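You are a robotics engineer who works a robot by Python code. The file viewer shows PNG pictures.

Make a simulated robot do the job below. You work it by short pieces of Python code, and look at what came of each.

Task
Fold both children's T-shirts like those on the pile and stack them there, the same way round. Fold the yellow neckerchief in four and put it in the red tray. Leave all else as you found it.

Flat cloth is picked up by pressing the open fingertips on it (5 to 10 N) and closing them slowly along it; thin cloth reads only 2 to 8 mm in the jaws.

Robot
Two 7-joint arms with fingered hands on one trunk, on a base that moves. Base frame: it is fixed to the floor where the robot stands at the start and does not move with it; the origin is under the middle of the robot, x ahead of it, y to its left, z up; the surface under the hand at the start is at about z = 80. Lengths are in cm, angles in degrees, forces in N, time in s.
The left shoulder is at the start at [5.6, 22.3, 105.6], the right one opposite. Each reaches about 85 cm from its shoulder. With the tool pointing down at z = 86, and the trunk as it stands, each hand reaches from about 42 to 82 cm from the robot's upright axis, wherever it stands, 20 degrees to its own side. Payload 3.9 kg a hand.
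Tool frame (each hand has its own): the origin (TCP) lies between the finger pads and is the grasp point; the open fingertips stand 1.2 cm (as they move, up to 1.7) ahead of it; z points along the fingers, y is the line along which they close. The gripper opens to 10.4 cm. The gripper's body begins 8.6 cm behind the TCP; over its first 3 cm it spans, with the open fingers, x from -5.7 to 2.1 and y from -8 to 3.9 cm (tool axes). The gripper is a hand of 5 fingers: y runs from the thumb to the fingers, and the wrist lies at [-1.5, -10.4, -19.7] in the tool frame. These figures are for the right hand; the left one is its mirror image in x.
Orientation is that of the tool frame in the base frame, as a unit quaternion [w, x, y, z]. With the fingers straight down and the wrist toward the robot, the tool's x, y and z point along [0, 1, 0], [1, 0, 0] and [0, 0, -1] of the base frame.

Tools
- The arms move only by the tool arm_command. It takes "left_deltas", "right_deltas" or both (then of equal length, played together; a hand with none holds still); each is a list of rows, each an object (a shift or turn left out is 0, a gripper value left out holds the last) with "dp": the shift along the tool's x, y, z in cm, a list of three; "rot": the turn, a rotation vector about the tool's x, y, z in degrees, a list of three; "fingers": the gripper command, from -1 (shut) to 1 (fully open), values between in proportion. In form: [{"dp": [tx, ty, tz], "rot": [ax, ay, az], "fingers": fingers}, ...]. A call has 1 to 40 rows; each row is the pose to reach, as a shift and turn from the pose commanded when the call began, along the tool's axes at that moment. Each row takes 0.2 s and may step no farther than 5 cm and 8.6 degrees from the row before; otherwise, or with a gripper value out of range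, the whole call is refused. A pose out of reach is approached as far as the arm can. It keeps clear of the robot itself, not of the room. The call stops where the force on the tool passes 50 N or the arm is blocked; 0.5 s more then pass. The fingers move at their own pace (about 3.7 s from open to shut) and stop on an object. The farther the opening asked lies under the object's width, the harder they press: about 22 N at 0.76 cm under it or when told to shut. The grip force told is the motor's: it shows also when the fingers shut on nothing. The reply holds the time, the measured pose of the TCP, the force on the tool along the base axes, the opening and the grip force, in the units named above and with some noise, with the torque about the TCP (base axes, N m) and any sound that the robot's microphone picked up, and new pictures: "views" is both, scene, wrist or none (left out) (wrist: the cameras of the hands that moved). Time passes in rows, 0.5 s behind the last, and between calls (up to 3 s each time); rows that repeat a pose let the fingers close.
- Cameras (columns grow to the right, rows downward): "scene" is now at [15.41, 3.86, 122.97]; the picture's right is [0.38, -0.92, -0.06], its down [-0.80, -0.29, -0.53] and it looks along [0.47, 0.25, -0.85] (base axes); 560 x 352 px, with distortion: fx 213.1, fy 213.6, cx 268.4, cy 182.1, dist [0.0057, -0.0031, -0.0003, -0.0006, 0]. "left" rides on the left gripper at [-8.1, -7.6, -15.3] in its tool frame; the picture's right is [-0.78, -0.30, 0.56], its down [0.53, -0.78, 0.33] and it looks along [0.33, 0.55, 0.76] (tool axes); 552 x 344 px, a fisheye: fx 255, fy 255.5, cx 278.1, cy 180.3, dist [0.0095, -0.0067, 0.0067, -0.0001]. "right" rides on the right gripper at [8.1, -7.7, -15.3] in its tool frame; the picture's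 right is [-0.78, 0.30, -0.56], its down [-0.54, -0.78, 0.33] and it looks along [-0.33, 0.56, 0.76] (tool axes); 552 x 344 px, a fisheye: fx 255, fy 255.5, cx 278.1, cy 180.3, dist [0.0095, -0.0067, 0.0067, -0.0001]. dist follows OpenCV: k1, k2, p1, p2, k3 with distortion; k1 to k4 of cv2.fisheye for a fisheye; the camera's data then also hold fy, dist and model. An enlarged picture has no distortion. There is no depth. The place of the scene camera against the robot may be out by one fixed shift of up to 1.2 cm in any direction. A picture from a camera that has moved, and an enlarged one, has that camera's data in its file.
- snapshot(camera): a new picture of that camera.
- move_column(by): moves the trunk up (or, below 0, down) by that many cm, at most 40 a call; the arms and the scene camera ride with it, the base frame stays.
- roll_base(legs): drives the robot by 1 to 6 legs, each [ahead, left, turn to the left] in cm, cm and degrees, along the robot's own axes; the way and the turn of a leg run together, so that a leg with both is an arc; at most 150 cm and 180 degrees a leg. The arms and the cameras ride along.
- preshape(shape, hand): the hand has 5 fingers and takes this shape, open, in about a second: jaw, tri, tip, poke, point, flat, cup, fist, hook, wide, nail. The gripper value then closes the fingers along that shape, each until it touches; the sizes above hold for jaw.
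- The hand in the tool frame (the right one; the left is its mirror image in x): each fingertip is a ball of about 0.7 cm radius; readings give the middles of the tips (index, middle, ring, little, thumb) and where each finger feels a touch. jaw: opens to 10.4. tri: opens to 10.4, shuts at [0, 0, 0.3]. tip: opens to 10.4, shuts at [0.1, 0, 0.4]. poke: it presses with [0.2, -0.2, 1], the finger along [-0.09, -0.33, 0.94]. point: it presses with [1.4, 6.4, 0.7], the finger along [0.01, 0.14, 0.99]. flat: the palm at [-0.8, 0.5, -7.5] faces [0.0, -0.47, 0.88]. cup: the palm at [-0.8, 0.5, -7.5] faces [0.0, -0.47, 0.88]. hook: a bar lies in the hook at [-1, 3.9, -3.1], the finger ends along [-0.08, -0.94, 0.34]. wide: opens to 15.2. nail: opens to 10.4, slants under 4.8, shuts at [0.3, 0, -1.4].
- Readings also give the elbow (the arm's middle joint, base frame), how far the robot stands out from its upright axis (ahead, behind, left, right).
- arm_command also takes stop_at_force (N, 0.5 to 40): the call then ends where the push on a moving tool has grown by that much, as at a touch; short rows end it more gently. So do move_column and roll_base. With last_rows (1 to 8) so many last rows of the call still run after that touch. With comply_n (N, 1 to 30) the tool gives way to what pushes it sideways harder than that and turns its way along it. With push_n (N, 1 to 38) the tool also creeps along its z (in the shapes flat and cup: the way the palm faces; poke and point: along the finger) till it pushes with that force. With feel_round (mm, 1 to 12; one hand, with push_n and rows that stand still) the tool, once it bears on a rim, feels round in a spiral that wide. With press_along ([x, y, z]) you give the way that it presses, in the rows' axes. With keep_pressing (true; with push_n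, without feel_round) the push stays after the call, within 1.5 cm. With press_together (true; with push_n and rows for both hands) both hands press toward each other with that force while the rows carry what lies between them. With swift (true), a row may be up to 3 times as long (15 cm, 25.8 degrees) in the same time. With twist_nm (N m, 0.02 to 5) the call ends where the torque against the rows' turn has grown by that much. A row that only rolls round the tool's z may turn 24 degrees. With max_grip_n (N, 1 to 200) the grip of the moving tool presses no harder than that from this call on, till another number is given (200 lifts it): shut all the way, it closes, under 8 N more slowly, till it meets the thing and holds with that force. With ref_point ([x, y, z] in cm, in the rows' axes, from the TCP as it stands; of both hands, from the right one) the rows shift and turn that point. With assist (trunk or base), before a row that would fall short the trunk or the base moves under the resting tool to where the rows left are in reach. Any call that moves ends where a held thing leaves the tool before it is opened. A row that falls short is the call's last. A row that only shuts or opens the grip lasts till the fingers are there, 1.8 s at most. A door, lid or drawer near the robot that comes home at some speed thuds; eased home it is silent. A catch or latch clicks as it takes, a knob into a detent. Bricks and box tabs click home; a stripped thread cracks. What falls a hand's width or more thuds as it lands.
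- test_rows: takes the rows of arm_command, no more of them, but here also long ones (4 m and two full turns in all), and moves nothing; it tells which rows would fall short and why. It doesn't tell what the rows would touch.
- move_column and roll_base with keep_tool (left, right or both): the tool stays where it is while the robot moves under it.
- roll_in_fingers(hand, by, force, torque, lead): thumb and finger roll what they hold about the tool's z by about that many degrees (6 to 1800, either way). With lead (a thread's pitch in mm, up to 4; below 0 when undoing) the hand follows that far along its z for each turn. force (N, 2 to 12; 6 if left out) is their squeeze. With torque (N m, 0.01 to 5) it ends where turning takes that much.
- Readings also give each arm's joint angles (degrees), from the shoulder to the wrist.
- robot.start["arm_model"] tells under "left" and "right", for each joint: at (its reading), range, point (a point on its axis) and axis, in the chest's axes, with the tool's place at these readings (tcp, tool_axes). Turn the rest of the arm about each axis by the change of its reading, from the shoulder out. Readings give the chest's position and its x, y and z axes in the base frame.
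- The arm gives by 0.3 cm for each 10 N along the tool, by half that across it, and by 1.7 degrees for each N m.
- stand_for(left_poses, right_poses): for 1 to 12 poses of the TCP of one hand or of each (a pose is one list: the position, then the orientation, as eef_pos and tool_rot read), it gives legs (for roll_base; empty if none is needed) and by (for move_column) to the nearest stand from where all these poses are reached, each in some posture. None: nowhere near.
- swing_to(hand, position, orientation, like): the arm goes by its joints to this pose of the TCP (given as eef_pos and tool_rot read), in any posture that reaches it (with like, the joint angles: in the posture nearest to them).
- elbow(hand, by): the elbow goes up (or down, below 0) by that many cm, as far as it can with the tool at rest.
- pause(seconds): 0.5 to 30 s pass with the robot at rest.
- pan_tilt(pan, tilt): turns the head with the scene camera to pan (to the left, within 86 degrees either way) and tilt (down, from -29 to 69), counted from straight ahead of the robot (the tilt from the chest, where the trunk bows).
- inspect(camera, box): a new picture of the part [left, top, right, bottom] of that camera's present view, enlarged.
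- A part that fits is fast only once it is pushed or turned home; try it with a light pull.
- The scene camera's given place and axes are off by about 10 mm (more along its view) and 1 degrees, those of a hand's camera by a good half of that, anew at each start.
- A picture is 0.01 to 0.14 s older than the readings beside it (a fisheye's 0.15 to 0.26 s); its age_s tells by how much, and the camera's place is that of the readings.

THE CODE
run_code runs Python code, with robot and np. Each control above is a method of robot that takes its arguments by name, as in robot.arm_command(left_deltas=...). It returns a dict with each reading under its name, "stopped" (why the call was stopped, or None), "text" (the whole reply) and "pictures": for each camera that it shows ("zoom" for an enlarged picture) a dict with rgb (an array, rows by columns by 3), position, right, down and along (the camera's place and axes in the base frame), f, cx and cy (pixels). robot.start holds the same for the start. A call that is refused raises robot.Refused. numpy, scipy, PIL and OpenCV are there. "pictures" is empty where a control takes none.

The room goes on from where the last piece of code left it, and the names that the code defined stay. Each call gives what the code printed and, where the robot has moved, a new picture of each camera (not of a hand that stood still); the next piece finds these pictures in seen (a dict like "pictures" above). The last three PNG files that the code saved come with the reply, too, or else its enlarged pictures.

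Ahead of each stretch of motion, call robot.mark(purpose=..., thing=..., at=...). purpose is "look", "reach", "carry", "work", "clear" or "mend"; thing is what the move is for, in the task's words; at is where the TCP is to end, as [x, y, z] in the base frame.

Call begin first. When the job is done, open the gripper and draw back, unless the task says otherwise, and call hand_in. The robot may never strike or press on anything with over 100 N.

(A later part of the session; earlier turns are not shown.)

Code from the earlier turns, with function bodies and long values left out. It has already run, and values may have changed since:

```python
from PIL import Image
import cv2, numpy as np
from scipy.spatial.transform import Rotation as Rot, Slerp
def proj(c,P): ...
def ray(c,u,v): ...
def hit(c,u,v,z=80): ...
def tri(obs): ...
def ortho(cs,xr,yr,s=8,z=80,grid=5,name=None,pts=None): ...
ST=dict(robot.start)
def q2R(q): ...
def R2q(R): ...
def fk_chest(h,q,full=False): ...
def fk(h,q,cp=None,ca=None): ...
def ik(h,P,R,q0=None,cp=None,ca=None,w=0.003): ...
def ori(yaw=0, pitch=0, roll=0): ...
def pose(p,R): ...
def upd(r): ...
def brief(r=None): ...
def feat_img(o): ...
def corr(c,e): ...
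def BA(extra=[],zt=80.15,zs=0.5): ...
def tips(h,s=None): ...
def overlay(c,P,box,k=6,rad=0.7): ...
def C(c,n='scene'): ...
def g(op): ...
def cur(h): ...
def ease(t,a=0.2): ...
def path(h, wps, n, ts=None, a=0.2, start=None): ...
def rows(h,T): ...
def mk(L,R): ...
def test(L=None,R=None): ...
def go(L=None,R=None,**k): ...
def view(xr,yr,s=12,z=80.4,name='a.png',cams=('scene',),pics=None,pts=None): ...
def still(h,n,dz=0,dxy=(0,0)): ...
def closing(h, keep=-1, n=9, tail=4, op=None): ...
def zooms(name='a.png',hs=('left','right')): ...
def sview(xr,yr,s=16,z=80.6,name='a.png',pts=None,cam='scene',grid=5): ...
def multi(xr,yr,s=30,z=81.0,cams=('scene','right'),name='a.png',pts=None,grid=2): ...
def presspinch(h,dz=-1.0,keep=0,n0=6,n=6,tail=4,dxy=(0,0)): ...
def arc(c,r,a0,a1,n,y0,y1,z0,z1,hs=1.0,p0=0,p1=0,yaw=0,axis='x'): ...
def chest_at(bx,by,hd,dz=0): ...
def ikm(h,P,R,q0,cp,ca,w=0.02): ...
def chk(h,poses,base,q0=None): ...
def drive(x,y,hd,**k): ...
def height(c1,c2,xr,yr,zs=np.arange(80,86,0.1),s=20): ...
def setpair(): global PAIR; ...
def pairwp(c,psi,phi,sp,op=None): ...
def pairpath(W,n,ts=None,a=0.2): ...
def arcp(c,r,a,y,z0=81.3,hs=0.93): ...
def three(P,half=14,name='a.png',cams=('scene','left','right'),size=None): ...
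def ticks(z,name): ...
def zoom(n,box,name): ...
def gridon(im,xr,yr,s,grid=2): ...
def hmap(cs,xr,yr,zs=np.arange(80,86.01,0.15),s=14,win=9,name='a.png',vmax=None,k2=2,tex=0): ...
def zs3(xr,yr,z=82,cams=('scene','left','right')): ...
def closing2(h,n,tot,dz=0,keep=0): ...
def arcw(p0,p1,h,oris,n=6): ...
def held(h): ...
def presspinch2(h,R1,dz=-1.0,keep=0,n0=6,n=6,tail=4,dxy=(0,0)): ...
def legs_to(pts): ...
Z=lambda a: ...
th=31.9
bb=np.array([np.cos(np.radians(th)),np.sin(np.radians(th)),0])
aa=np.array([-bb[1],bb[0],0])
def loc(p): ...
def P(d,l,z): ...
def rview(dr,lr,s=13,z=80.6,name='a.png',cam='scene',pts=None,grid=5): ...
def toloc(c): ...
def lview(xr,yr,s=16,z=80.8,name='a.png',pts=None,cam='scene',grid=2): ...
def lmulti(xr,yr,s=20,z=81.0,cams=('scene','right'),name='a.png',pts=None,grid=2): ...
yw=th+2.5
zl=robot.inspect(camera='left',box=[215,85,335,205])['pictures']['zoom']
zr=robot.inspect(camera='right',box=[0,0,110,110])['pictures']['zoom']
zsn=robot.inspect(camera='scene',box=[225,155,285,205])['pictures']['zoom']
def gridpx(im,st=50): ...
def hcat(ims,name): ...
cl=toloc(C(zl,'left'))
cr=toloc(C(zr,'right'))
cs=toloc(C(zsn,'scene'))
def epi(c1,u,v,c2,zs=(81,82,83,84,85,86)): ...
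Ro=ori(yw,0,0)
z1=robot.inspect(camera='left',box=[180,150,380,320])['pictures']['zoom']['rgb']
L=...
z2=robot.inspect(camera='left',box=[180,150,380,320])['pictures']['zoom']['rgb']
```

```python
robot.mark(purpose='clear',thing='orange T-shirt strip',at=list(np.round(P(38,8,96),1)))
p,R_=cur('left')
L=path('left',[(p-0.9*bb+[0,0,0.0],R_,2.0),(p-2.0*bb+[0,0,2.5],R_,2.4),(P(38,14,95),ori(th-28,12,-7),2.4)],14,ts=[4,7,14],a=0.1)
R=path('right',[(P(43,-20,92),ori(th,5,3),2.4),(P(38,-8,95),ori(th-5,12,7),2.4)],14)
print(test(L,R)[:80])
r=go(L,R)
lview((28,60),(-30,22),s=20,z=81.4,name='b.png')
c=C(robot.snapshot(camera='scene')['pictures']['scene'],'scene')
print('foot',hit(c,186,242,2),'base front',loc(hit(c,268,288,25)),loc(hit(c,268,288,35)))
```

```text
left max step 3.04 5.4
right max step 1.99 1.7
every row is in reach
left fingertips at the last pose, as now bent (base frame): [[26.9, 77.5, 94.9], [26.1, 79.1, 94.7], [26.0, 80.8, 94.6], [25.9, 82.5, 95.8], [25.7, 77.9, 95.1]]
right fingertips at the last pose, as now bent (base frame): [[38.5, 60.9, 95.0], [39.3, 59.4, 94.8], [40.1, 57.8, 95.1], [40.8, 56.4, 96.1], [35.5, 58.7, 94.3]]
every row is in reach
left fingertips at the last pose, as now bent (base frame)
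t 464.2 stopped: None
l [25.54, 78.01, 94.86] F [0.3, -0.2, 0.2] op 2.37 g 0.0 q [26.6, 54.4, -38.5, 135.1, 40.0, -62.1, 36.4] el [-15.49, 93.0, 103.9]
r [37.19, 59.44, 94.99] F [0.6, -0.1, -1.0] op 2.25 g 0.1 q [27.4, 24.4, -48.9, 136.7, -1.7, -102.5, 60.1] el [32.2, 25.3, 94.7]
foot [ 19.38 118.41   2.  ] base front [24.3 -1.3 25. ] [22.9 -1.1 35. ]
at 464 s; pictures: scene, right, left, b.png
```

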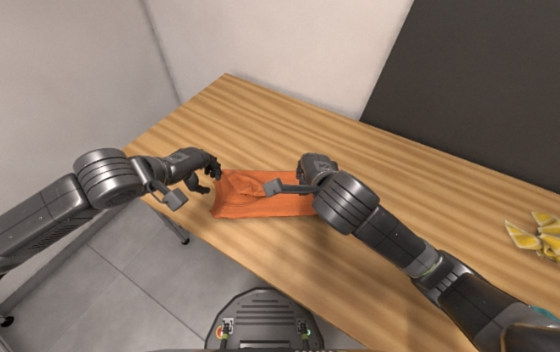

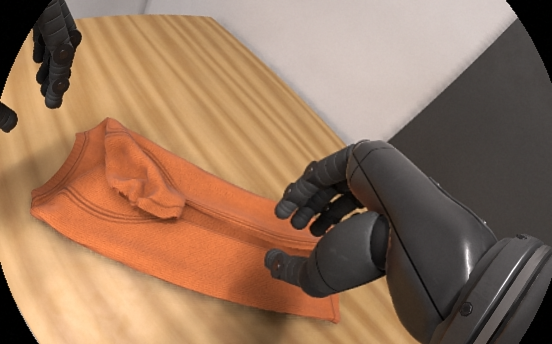

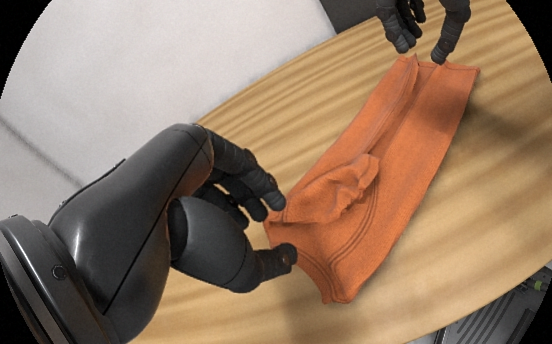

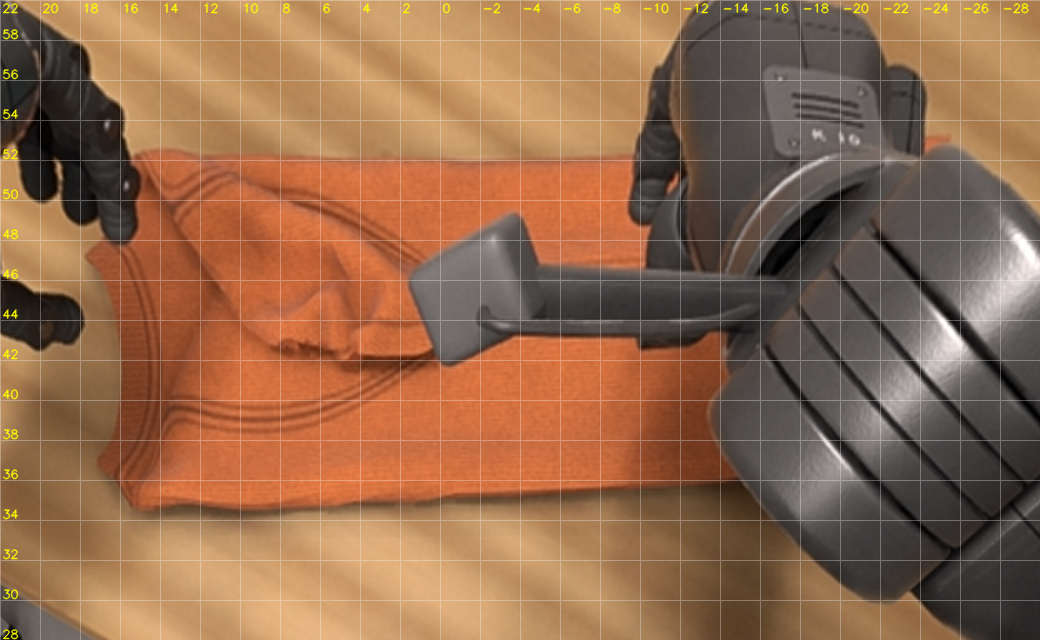

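```python
dr=th+2.3-90
gL=P(49.4,12.3,82.6); gR=P(37.0,12.6,82.6)
OL=lambda p=0: ori(dr-15,p,-7); OR=lambda p=0: ori(dr+15,p,7)
mv=P(1.4,-32.8,0)-P(0,0,0)
for base in [(-4,92,-35),(-2,95,-42),(-4,96,-42)]:
    print(base)
    chk('left',[(gL,OL()),(gL+mv/2+[0,0,15],OL(-5)),(gL+mv+[0,0,2.5],OL(-20))],base,q0=[20,30,-50,120,0,-70,50])
    chk('right',[(gR,OR()),(gR+mv/2+[0,0,15],OR(-5)),(gR+mv+[0,0,2.5],OR(-20))],base,q0=[20,30,-50,120,0,-70,50])
```

```text
(-4, 92, -35)
   l [36. 83. 83.] err 0.0 margin 28 [ 25.  50. -47. 116.  48. -55.  17.] el [ 32. 124. 102.]
   l [45. 69. 98.] err 0.0 margin 38 [ 62.  29. -52.  87.  63. -77.  12.] el [ 39. 107. 108.]
   l [55. 56. 85.] err 6.2 margin 5 [ 76.  -9. -47.   7.  56. -60. -22.] el [ 32.  87. 114.]
   r [25. 76. 83.] err 0.0 margin 19 [ 14.   5. -57. 115. -17. -96.  62.] el [-10.  67.  90.]
   r [35. 63. 98.] err 0.0 margin 10 [  50.   10.  -45.  103.   21. -105.   58.] el [  2.  55. 101.]
   r [44. 49. 85.] err 0.0 margin 21 [ 67.  -2. -42.  27.  35. -70.  29.] el [ 10.  58. 110.]
(-2, 95, -42)
   l [36. 83. 83.] err 0.0 margin 23 [ 22.  53. -48. 121.  40. -55.  29.] el [ 37. 124. 103.]
   l [45. 69. 98.] err 0.0 margin 37 [ 60.  34. -51.  93.  61. -78.  19.] el [ 43. 107. 108.]
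   l [55. 56. 85.] err 4.7 margin 5 [ 76.  -5. -48.   7.  57. -61. -18.] el [ 34.  87. 114.]
   r [25. 76. 83.] err 0.0 margin 22 [ 16.   7. -59. 116. -11. -93.  59.] el [-11.  69.  90.]
   r [35. 63. 98.] err 0.0 margin 14 [  53.    9.  -48.  100.   25. -101.   55.] el [  1.  57. 102.]
   r [44. 49. 85.] err 1.0 margin 6 [ 75. -11. -42.   8.  39. -61.  18.] el [ 12.  63. 114.]
(-4, 96, -42)
   l [36. 83. 83.] err 0.0 margin 27 [ 24.  52. -46. 117.  43. -55.  25.] el [ 35. 124. 102.]
   l [45. 69. 98.] err 0.0 margin 38 [ 61.  32. -50.  88.  61. -77.  15.] el [ 41. 107. 108.]
   l [55. 56. 85.] err 6.4 margin 5 [ 76.  -4. -45.   7.  54. -59. -19.] el [ 33.  88. 114.]
   r [25. 76. 83.] err 0.0 margin 23 [ 20.   7. -58. 112.  -8. -92.  60.] el [-11.  69.  91.]
   r [35. 63. 98.] err 0.0 margin 17 [ 55.   8. -48.  94.  26. -98.  54.] el [ -0.  58. 103.]
   r [44. 49. 85.] err 2.8 margin 5 [ 75. -11. -45.   7.  41. -59.  19.] el [ 10.  64. 114.]
at 464 s; pictures: none, as the robot has not moved
```

```python
robot.mark(purpose='reach',thing='orange T-shirt, shoulders',at=list(np.round(gL,1)))
lg=legs_to([(-5,70,0),(-4,92,-35)]); print(lg)
r=upd(robot.roll_base(legs=lg)); brief(); print(ST['robot x, y, heading'])
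lview((28,60),(-30,22),s=20,z=81.4,name='b.png')
```

```text
[[1.1124193325839573, 24.831383857936824, -31.900000000000002], [-5.750809112971572, 21.617019777644106, -35.0]]
t 468.3 stopped: None
l [35.0, 80.69, 94.91] F [-0.2, 0.0, 0.1] op 2.37 g 0.1 q [26.7, 54.4, -38.5, 135.1, 40.0, -62.1, 36.4] el [33.3, 124.3, 103.9]
r [22.27, 62.88, 94.99] F [0.1, -0.5, -0.9] op 2.25 g 0.0 q [27.4, 24.4, -49.0, 136.7, -1.7, -102.6, 60.1] el [-11.2, 54.5, 94.7]
[-4.45, 91.68, -35.6]
at 468 s; pictures: scene, right, left, b.png
```

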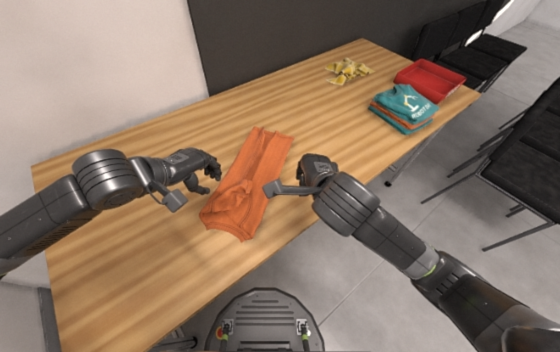

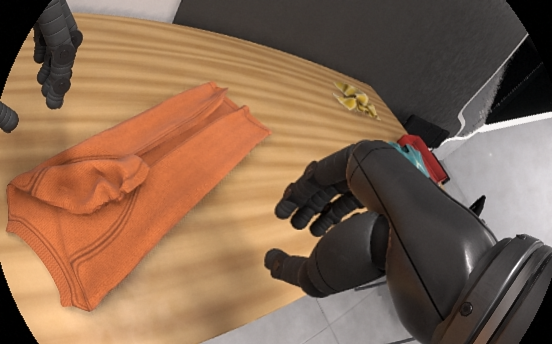

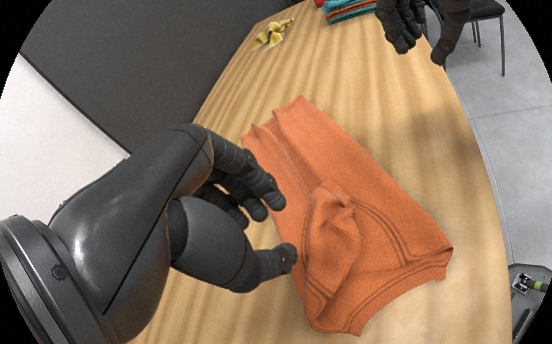

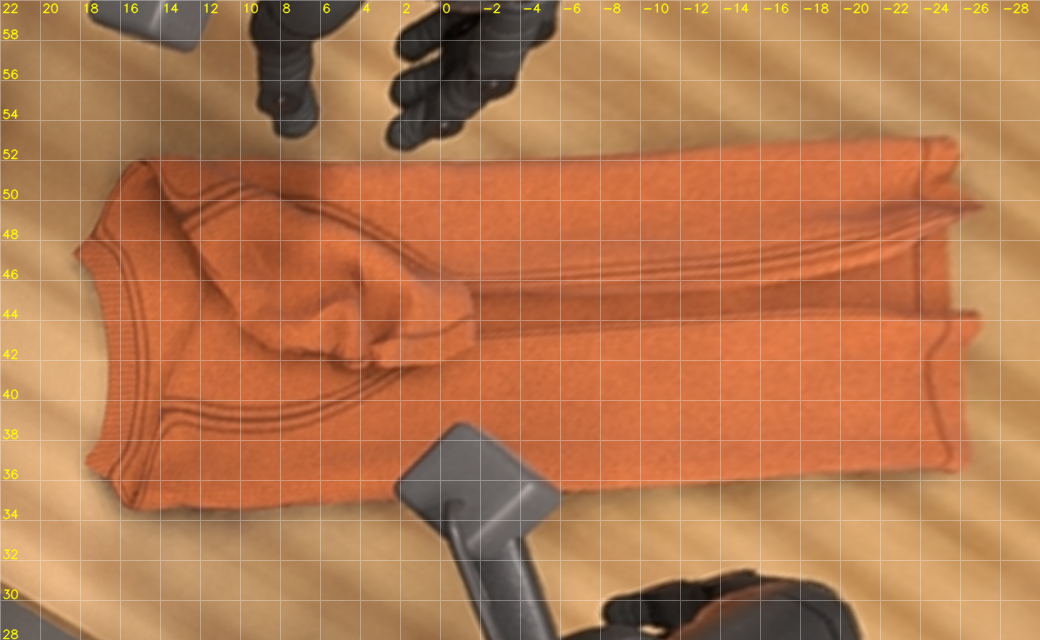

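```python
gL=P(49.5,12.7,83.2); gR=P(36.9,13.1,83.2)
L=path('left',[(gL+[0,0,5],OL(3),2.5),(gL,OL(),2.5)],10); R=path('right',[(gR+[-0.5,-2,5],OR(3),2.5),(gR,OR(),2.5)],10)
print(test(L,R)[:80])
r=go(L,R)
pts=[loc(t) for h in ('left','right') for t in tips(h)[[0,1,4]]]; print(pts)
lmulti((30,56),(2,22),s=26,z=81.3,name='b.png',cams=('left','right'),pts=pts)
zooms('z.png')
```

```text
left max step 1.58 2.5
right max step 2.68 1.6
every row is in reach
left fingertips at the last pose, as now bent (base frame): [[36.0, 81.0, 82.9], [37.6, 81.6, 82.7], [39.2, 82.2, 82.9], [40.9, 82.4, 83.9], [35.3, 84.9, 82.9]]
right fingertips at the last pose, as now bent (base frame): [[26.9, 76.0, 82.9], [25.8, 74.7, 82.7], [24.8, 73.3, 82.9], [23.8, 72.0, 84.0], [23.6, 78.0, 82.9]]
every row is in reach
left fingertips at the last pose, as now bent (base frame)
t 470.8 stopped: None
l [35.93, 83.06, 83.21] F [-0.1, 0.1, -0.1] op 2.37 g 0.0 q [24.3, 53.2, -46.8, 118.8, 48.2, -54.5, 18.6] el [32.4, 124.2, 102.9]
r [25.11, 76.75, 83.15] F [-0.1, -0.3, -0.6] op 2.25 g 0.1 q [21.0, 7.6, -64.8, 116.0, -11.7, -99.3, 70.3] el [-7.8, 63.9, 91.0]
[array([48.4, 11. , 82.9]), array([50. , 10.7, 82.7]), array([49.9, 14.8, 82.9]), array([38.1, 11.5, 82.8]), array([36.5, 10.9, 82.6]), array([36.4, 15. , 82.9])]
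at 471 s; pictures: scene, right, left, b.png, z.png
```

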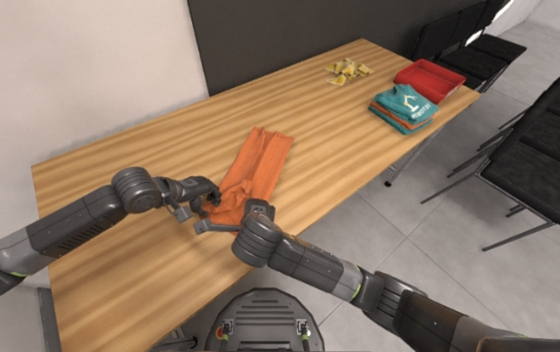

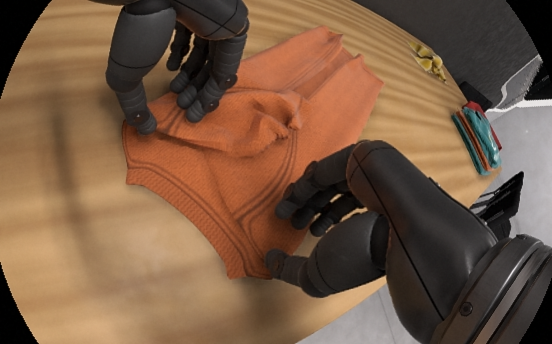

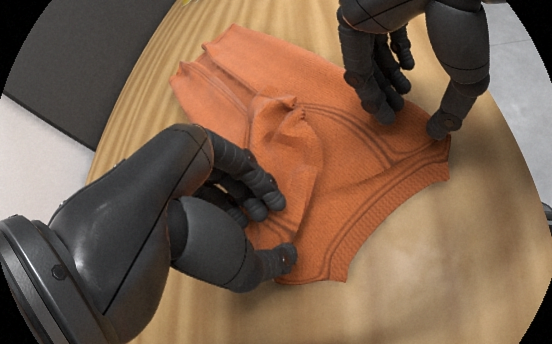

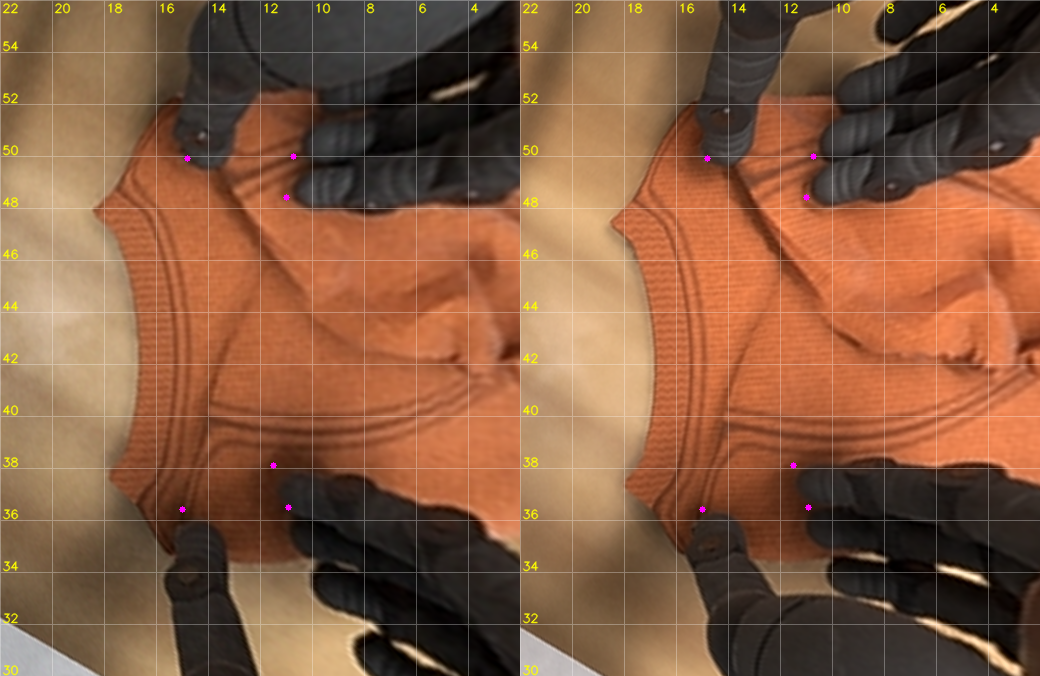

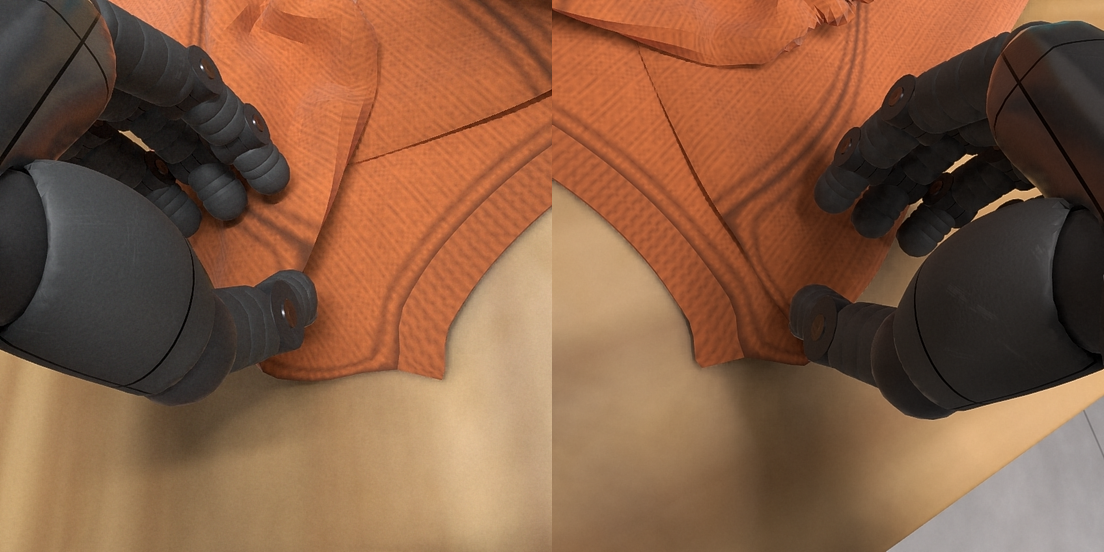

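```python
dxy=tuple((0.3*aa)[:2])
r=go(presspinch('left',dz=-1.5,keep=1.2,dxy=dxy),presspinch('right',dz=-1.5,keep=1.2,dxy=dxy),push_n=7)
print(held('left'),held('right'),loc(cur('left')[0]),loc(cur('right')[0]))
zooms('z.png')
lview((28,60),(-30,22),s=20,z=81.2,name='b.png')
```

```text
t 474.6 stopped: None
l [36.15, 82.11, 81.48] F [0.0, 0.5, 7.1] op 0.55 g 21.6 q [24.0, 50.7, -47.9, 115.4, 46.4, -52.8, 17.3] el [32.1, 123.2, 101.8]
r [25.94, 76.36, 81.42] F [-1.0, 0.6, 7.7] op 0.87 g 21.9 q [20.4, 7.9, -64.4, 112.5, -12.0, -95.0, 70.7] el [-8.2, 63.9, 90.9]
True True [49.1 11.8 81.5] [37.4 12.3 81.4]
at 475 s; pictures: scene, right, left, z.png, b.png
```

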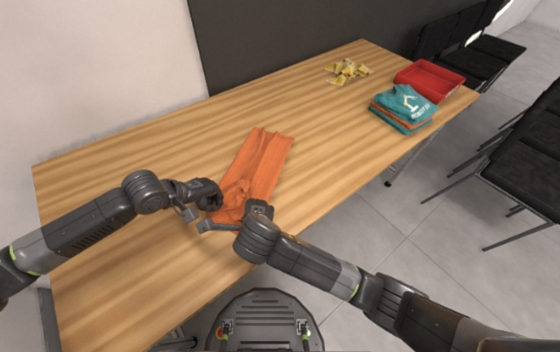

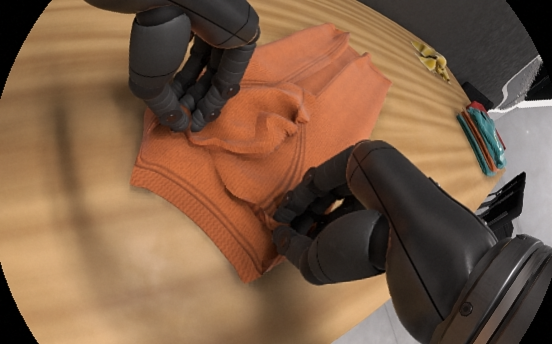

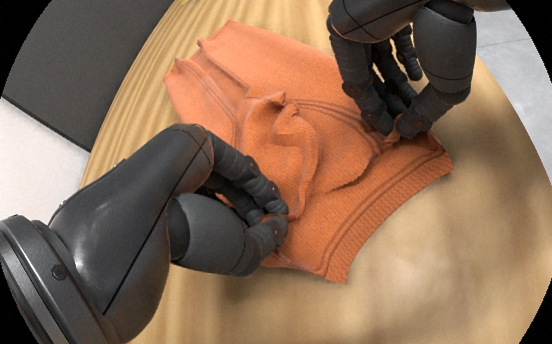

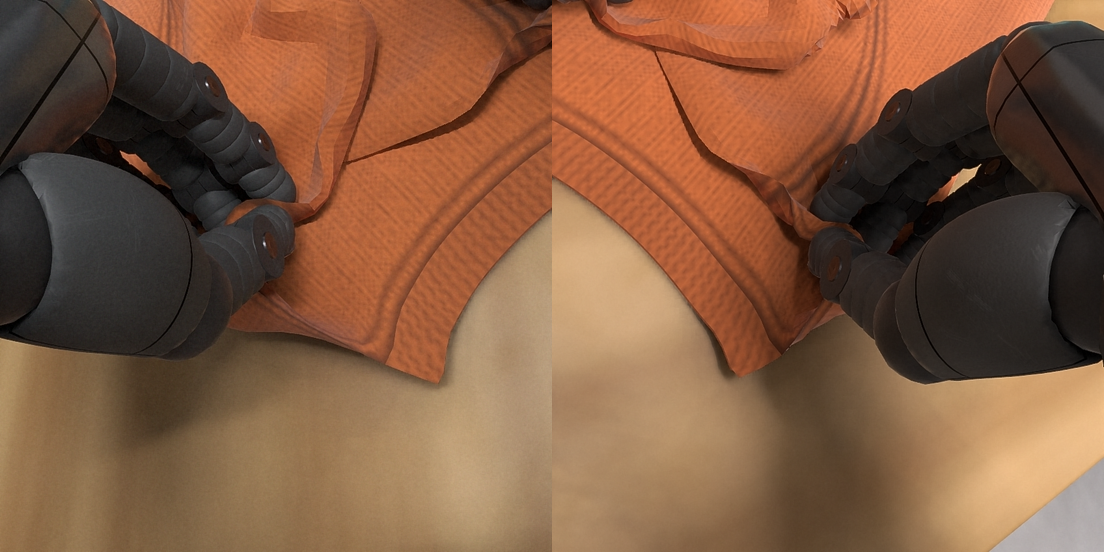

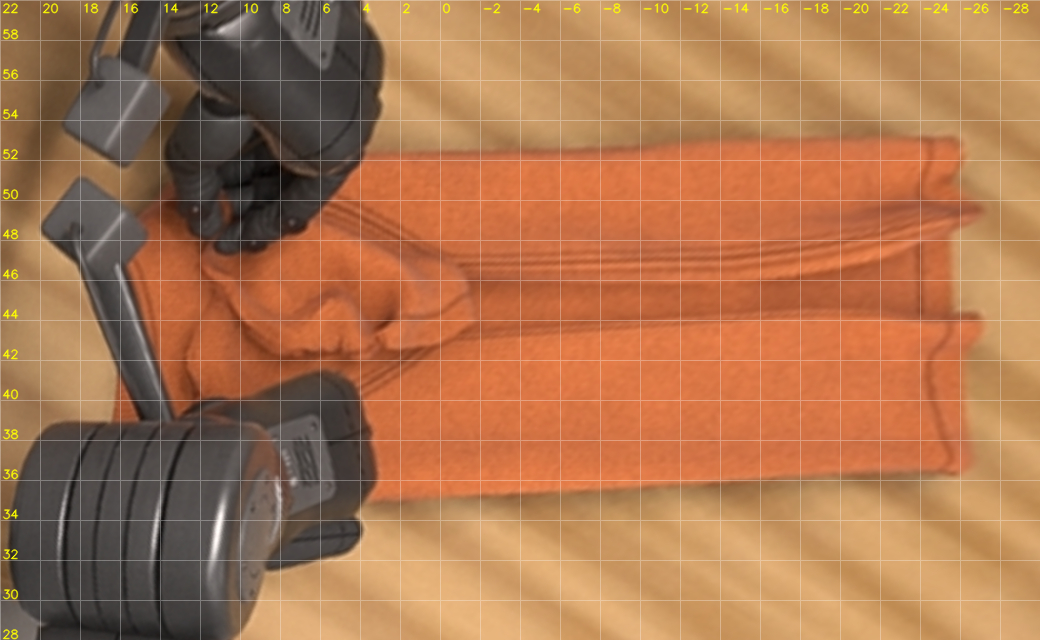

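```python
robot.mark(purpose='work',thing='orange T-shirt: fold in half, collar onto hem',at=list(np.round(P(44.7,-20.5,85),1)))
setpair()
psi0=dr
L,R=pairpath([(P(43.3,10.5,86.5),psi0+1,0,11.9),(P(43.5,6.5,91),psi0+0.5,0,12.2),(P(43.7,2,93.3),psi0,0,12.4)],10)
print(test(L,R)[:80])
r=go(L,R)
zooms('z.png')
```

```text
centre [31.05 79.23 81.45] psi -60.6 spacing 11.72
left max step 2.19 2.3
right max step 2.13 2.3
every row is in reach
left fingertips at the last pose, as now bent (base frame): [[41.9, 72.9, 92.5], [43.2, 74.1, 92.5], [44.7, 74.8, 92.5], [46.2, 75.3, 93.5], [41.7, 74.3, 92.9]]
right fingertips at the last pose, as now bent (base frame): [[32.9, 67.0, 92.5], [31.8, 65.8, 92.5], [30.6, 64.7, 92.5], [29.8, 63.1, 93.6], [31.6, 67.5, 92.9]]
every row is in reach
left fingertips at the last pose, as now bent (base frame)
t 477.1 stopped: None
l [42.04, 74.23, 92.75] F [-0.3, 0.1, -0.1] op 0.3 g 22.0 q [44.4, 39.2, -44.8, 107.9, 52.9, -72.2, 21.3] el [36.9, 113.9, 103.3]
r [31.69, 67.28, 92.81] F [0.0, -0.3, -0.8] op 0.32 g 21.8 q [41.2, 12.1, -53.4, 113.1, 13.3, -100.2, 61.6] el [-1.5, 55.9, 97.4]
at 477 s; pictures: scene, right, left, z.png
```

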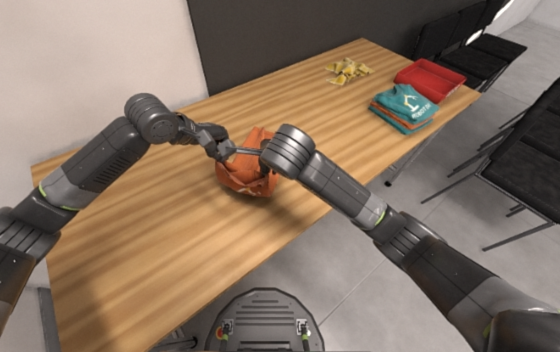

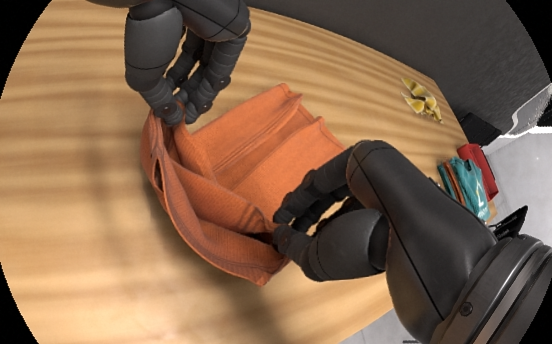

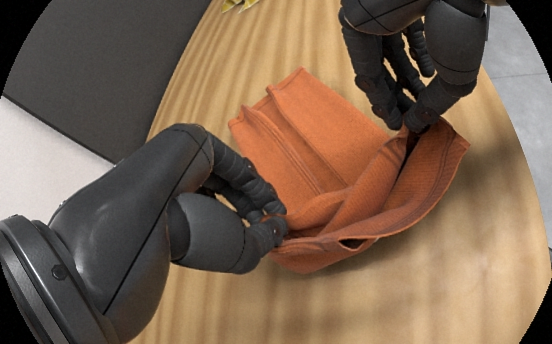

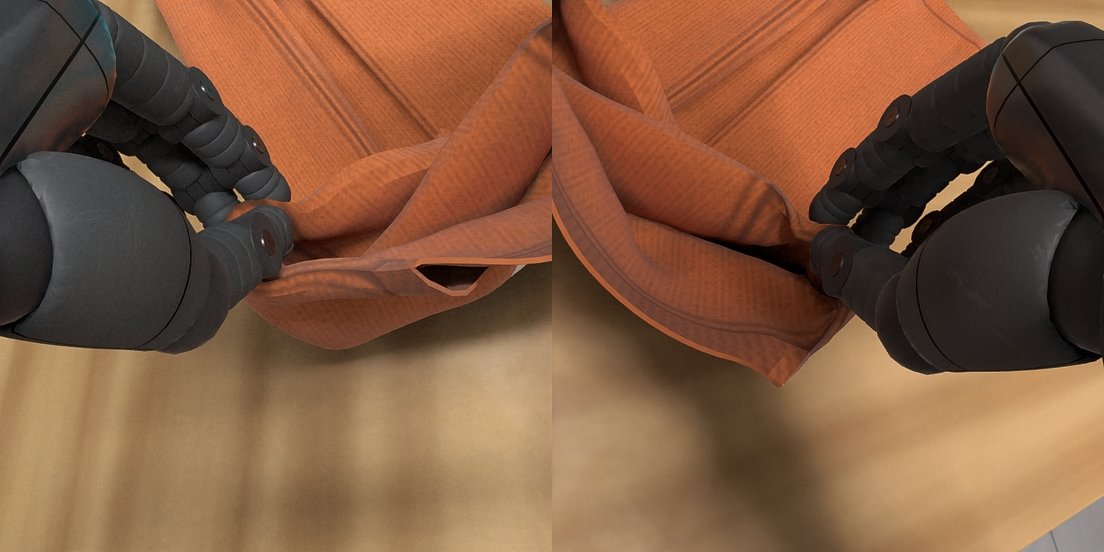

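```python
b=np.array(ST['robot x, y, heading']); fd=np.array([np.cos(np.radians(dr)),np.sin(np.radians(dr))])
r=drive(b[0]+12*fd[0],b[1]+12*fd[1],b[2])
setpair(); c0=loc((cur('left')[0]+cur('right')[0])/2); print(c0)
L,R=pairpath([(P(44.3,-14.5,91.5),dr,-8,12.6),(P(44.5,-18.3,88.5),dr,-16,12.7),(P(44.6,-20.3,85.3),dr,-22,12.7)],10)
print(test(L,R)[:600])
```

```text
t 479.3 stopped: None
l [48.84, 64.52, 92.83] F [0.1, -0.2, -0.3] op 0.3 g 21.4 q [44.6, 39.2, -44.9, 107.9, 53.1, -72.5, 20.9] el [43.7, 104.1, 103.4]
r [38.55, 57.49, 92.83] F [-0.4, -0.1, -0.8] op 0.32 g 22.7 q [41.2, 12.1, -53.3, 113.1, 13.2, -100.2, 61.6] el [5.4, 46.0, 97.4]
base [2.16, 81.76, -35.7]
centre [43.7  61.   92.83] psi -55.7 spacing 12.46
[ 44.4 -10.1  92.8]
left max step 1.7 2.9
right max step 1.7 2.9
every row is in reach
left fingertips at the last pose, as now bent (base frame): [[54.5, 54.9, 84.5], [55.6, 56.0, 84.6], [57.0, 56.9, 84.7], [58.9, 57.1, 85.5], [54.4, 56.0, 85.4]]
right fingertips at the last pose, as now bent (base frame): [[45.2, 48.8, 84.6], [44.0, 47.7, 84.5], [42.6, 46.7, 84.5], [41.9, 44.8, 85.3], [44.0, 49.0, 85.4]]
every row is in reach
left fingertips at the last pose, as now bent (base frame): [[54.5, 54.9, 84.5], [55.6, 56.0, 84.6], [57.0, 56.9, 84.7], [58.9, 57.1, 85.5], [54.4, 56.0, 85.4]]
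right fingertips at the last pose, as now bent (base frame): [[45.2, 48.8, 84.6], [44.0, 47.7, 84.5], [42.6, 46.7, 84.5], [41.9, 44.8, 85.3], [44.0, 49.0, 85.4]]
at 479 s; pictures: scene, right, left
```

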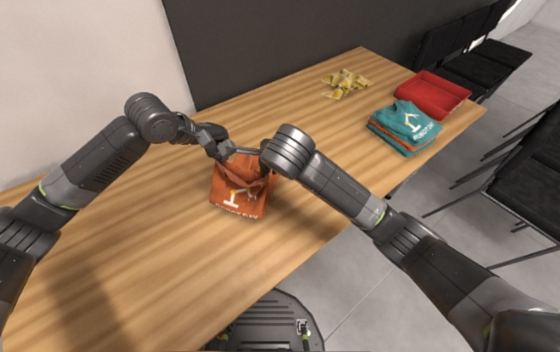

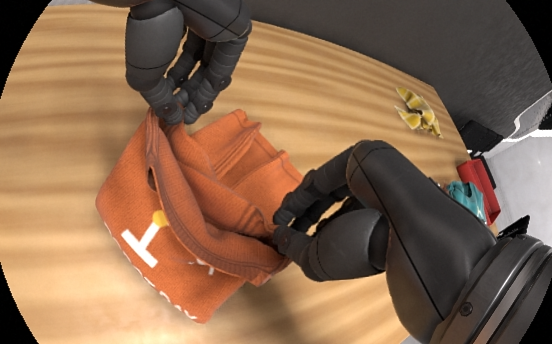

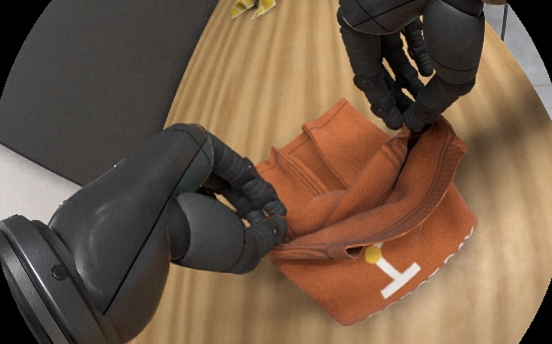

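```python
r=go(L,R)
zooms('z.png')
lmulti((30,60),(-32,4),s=18,z=82.5,name='b.png',cams=('scene','left','right'),pts=[loc(cur(h)[0]) for h in ('left','right')])
```

```text
t 482.3 stopped: None
l [54.53, 55.91, 85.24] F [-0.2, 0.1, 0.2] op 0.3 g 21.5 q [62.0, 12.1, -52.5, 50.8, 58.9, -78.0, 1.1] el [43.3, 86.8, 106.8]
r [43.98, 48.81, 85.32] F [-0.5, -0.1, 0.4] op 0.3 g 21.9 q [46.3, 9.7, -40.6, 76.1, 35.0, -85.4, 43.6] el [7.9, 45.5, 99.6]
at 482 s; pictures: scene, right, left, z.png, b.png
```

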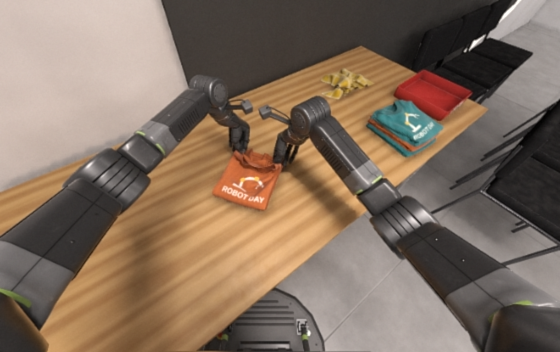

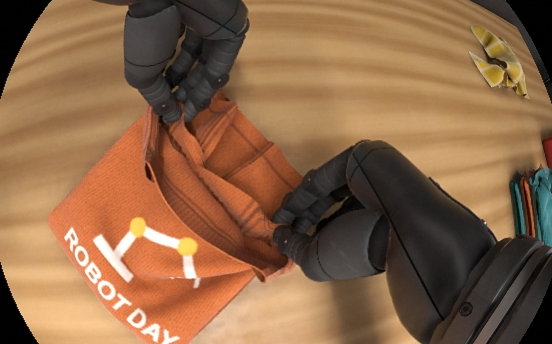

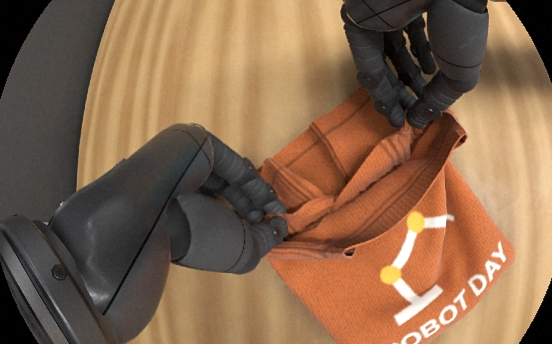

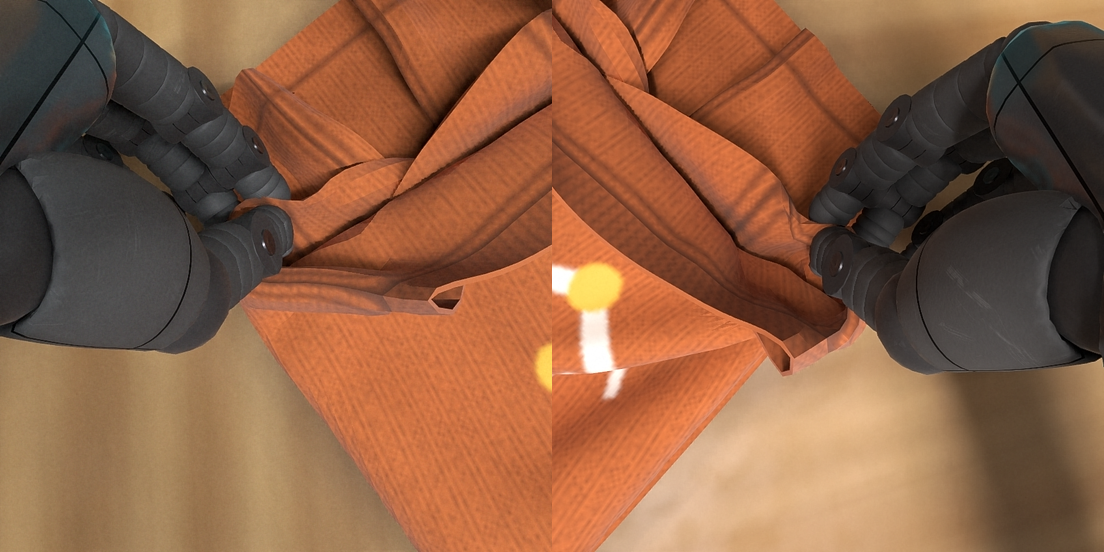

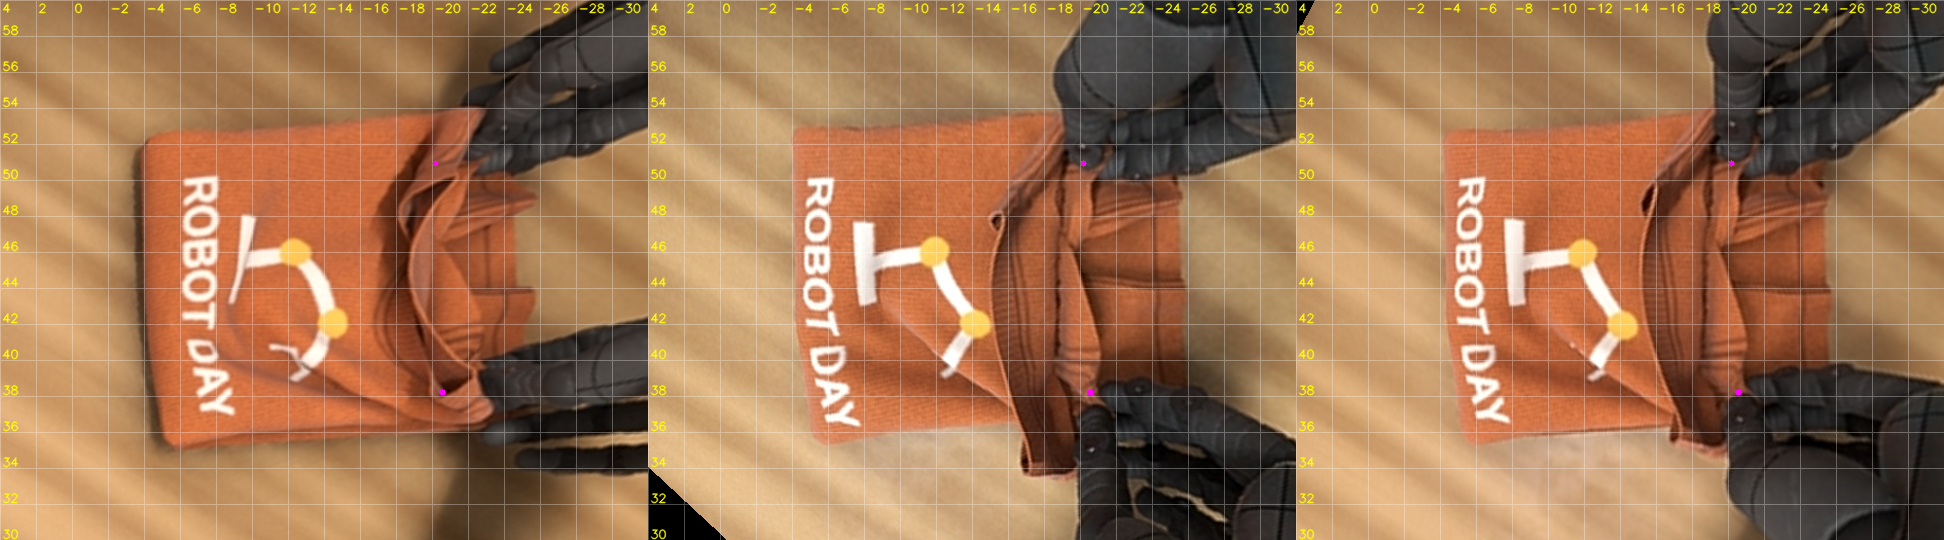

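```python
fd3=np.array([fd[0],fd[1],0])
W={}
for h,O_ in (('left',OL),('right',OR)):
    p,R=cur(h)
    W[h]=path(h,[(p+0.9*fd3+[0,0,-0.4],R,1.9),(p+3.5*fd3+[0,0,-0.3],R,1.9),(p+3.5*fd3+[0,0,3],Rot.from_rotvec(-bb*np.radians(6))*R,2.5),(p+0.5*fd3+[0,0,6.5],O_(-5),3.0)],14,ts=[4,7,10,14],a=0)
print(test(W['left'],W['right'])[:80])
r=go(W['left'],W['right'])
cs3=lmulti((30,60),(-32,4),s=18,z=83.5,name='b.png',cams=('scene','left','right'),pts=[loc(cur(h)[0]) for h in ('left','right')])
zooms('z.png')
```

```text
left max step 1.38 3.1
right max step 1.38 3.1
every row is in reach
left fingertips at the last pose, as now bent (base frame): [[54.8, 54.3, 91.3], [56.0, 55.4, 91.4], [57.4, 56.2, 91.5], [59.2, 56.5, 92.5], [54.7, 55.6, 91.9]]
right fingertips at the last pose, as now bent (base frame): [[45.5, 48.2, 91.3], [44.2, 47.1, 91.3], [42.8, 46.2, 91.5], [41.9, 44.7, 92.6], [44.2, 48.6, 91.9]]
every row is in reach
left fingertips at the last pose, as now bent (base frame)
t 486.1 stopped: None
l [54.78, 55.73, 91.82] F [-0.3, -0.1, -0.1] op 2.92 g 0.0 q [58.1, 23.0, -49.4, 75.7, 58.1, -71.8, 4.3] el [44.9, 93.2, 105.7]
r [44.27, 48.52, 91.84] F [-0.1, -0.1, -0.4] op 2.9 g 0.2 q [48.3, 11.6, -46.5, 92.3, 20.4, -91.9, 54.7] el [7.8, 44.4, 100.4]
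at 486 s; pictures: scene, right, left, b.png, z.png
```

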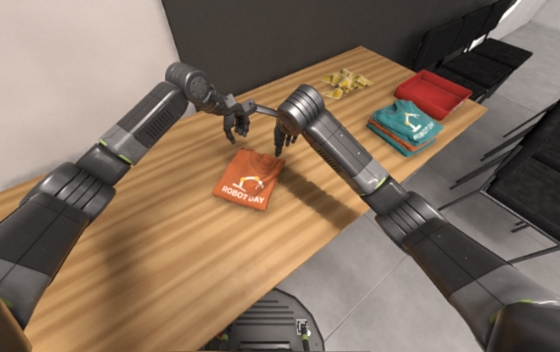

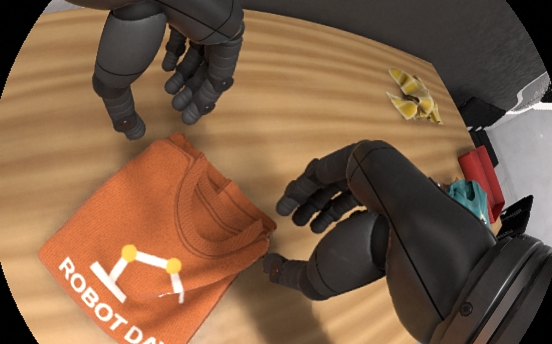

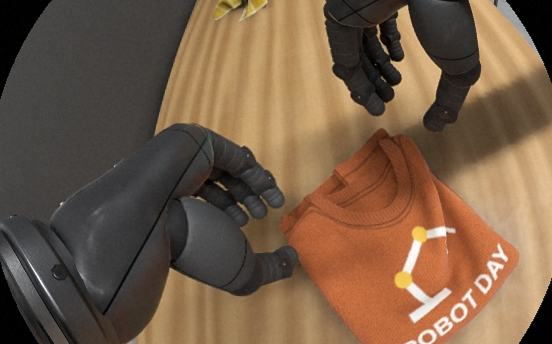

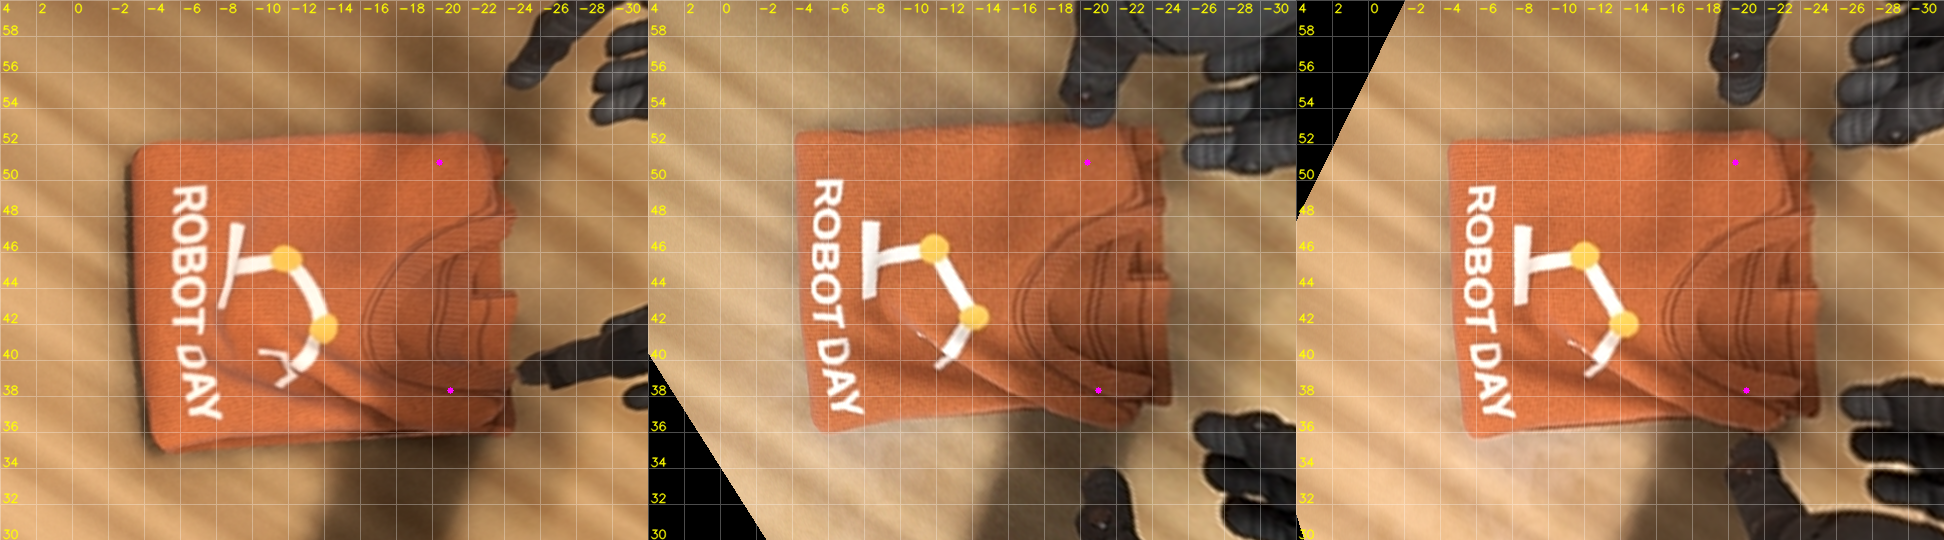

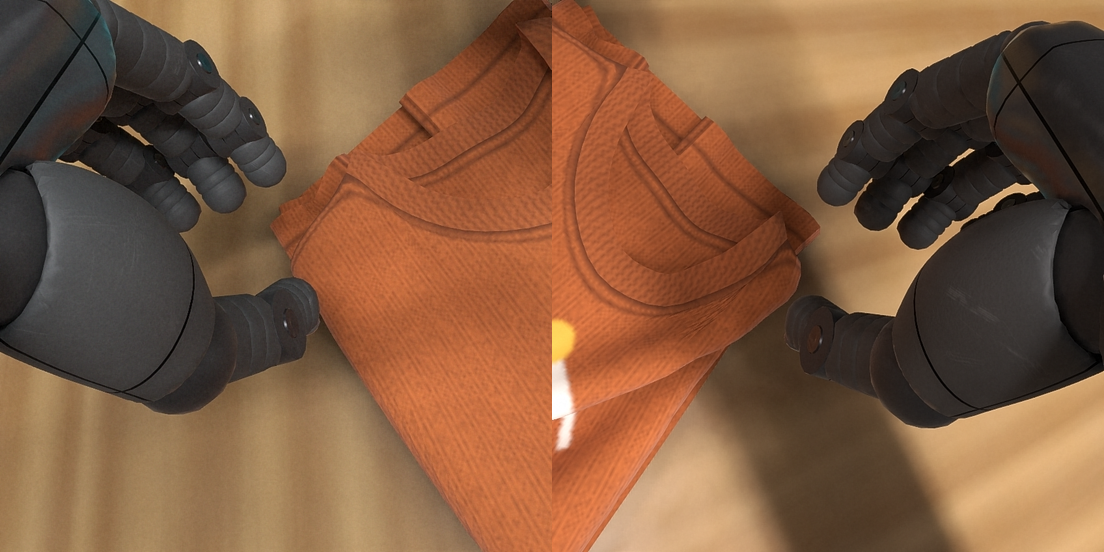

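```python
H,Q=hmap([cs3[1],cs3[2],cs3[0]],(33,56),(-29,-1),zs=np.arange(80,88.01,0.15),s=14,name='a.png')
```

```text
at 486 s; pictures: a.png
```

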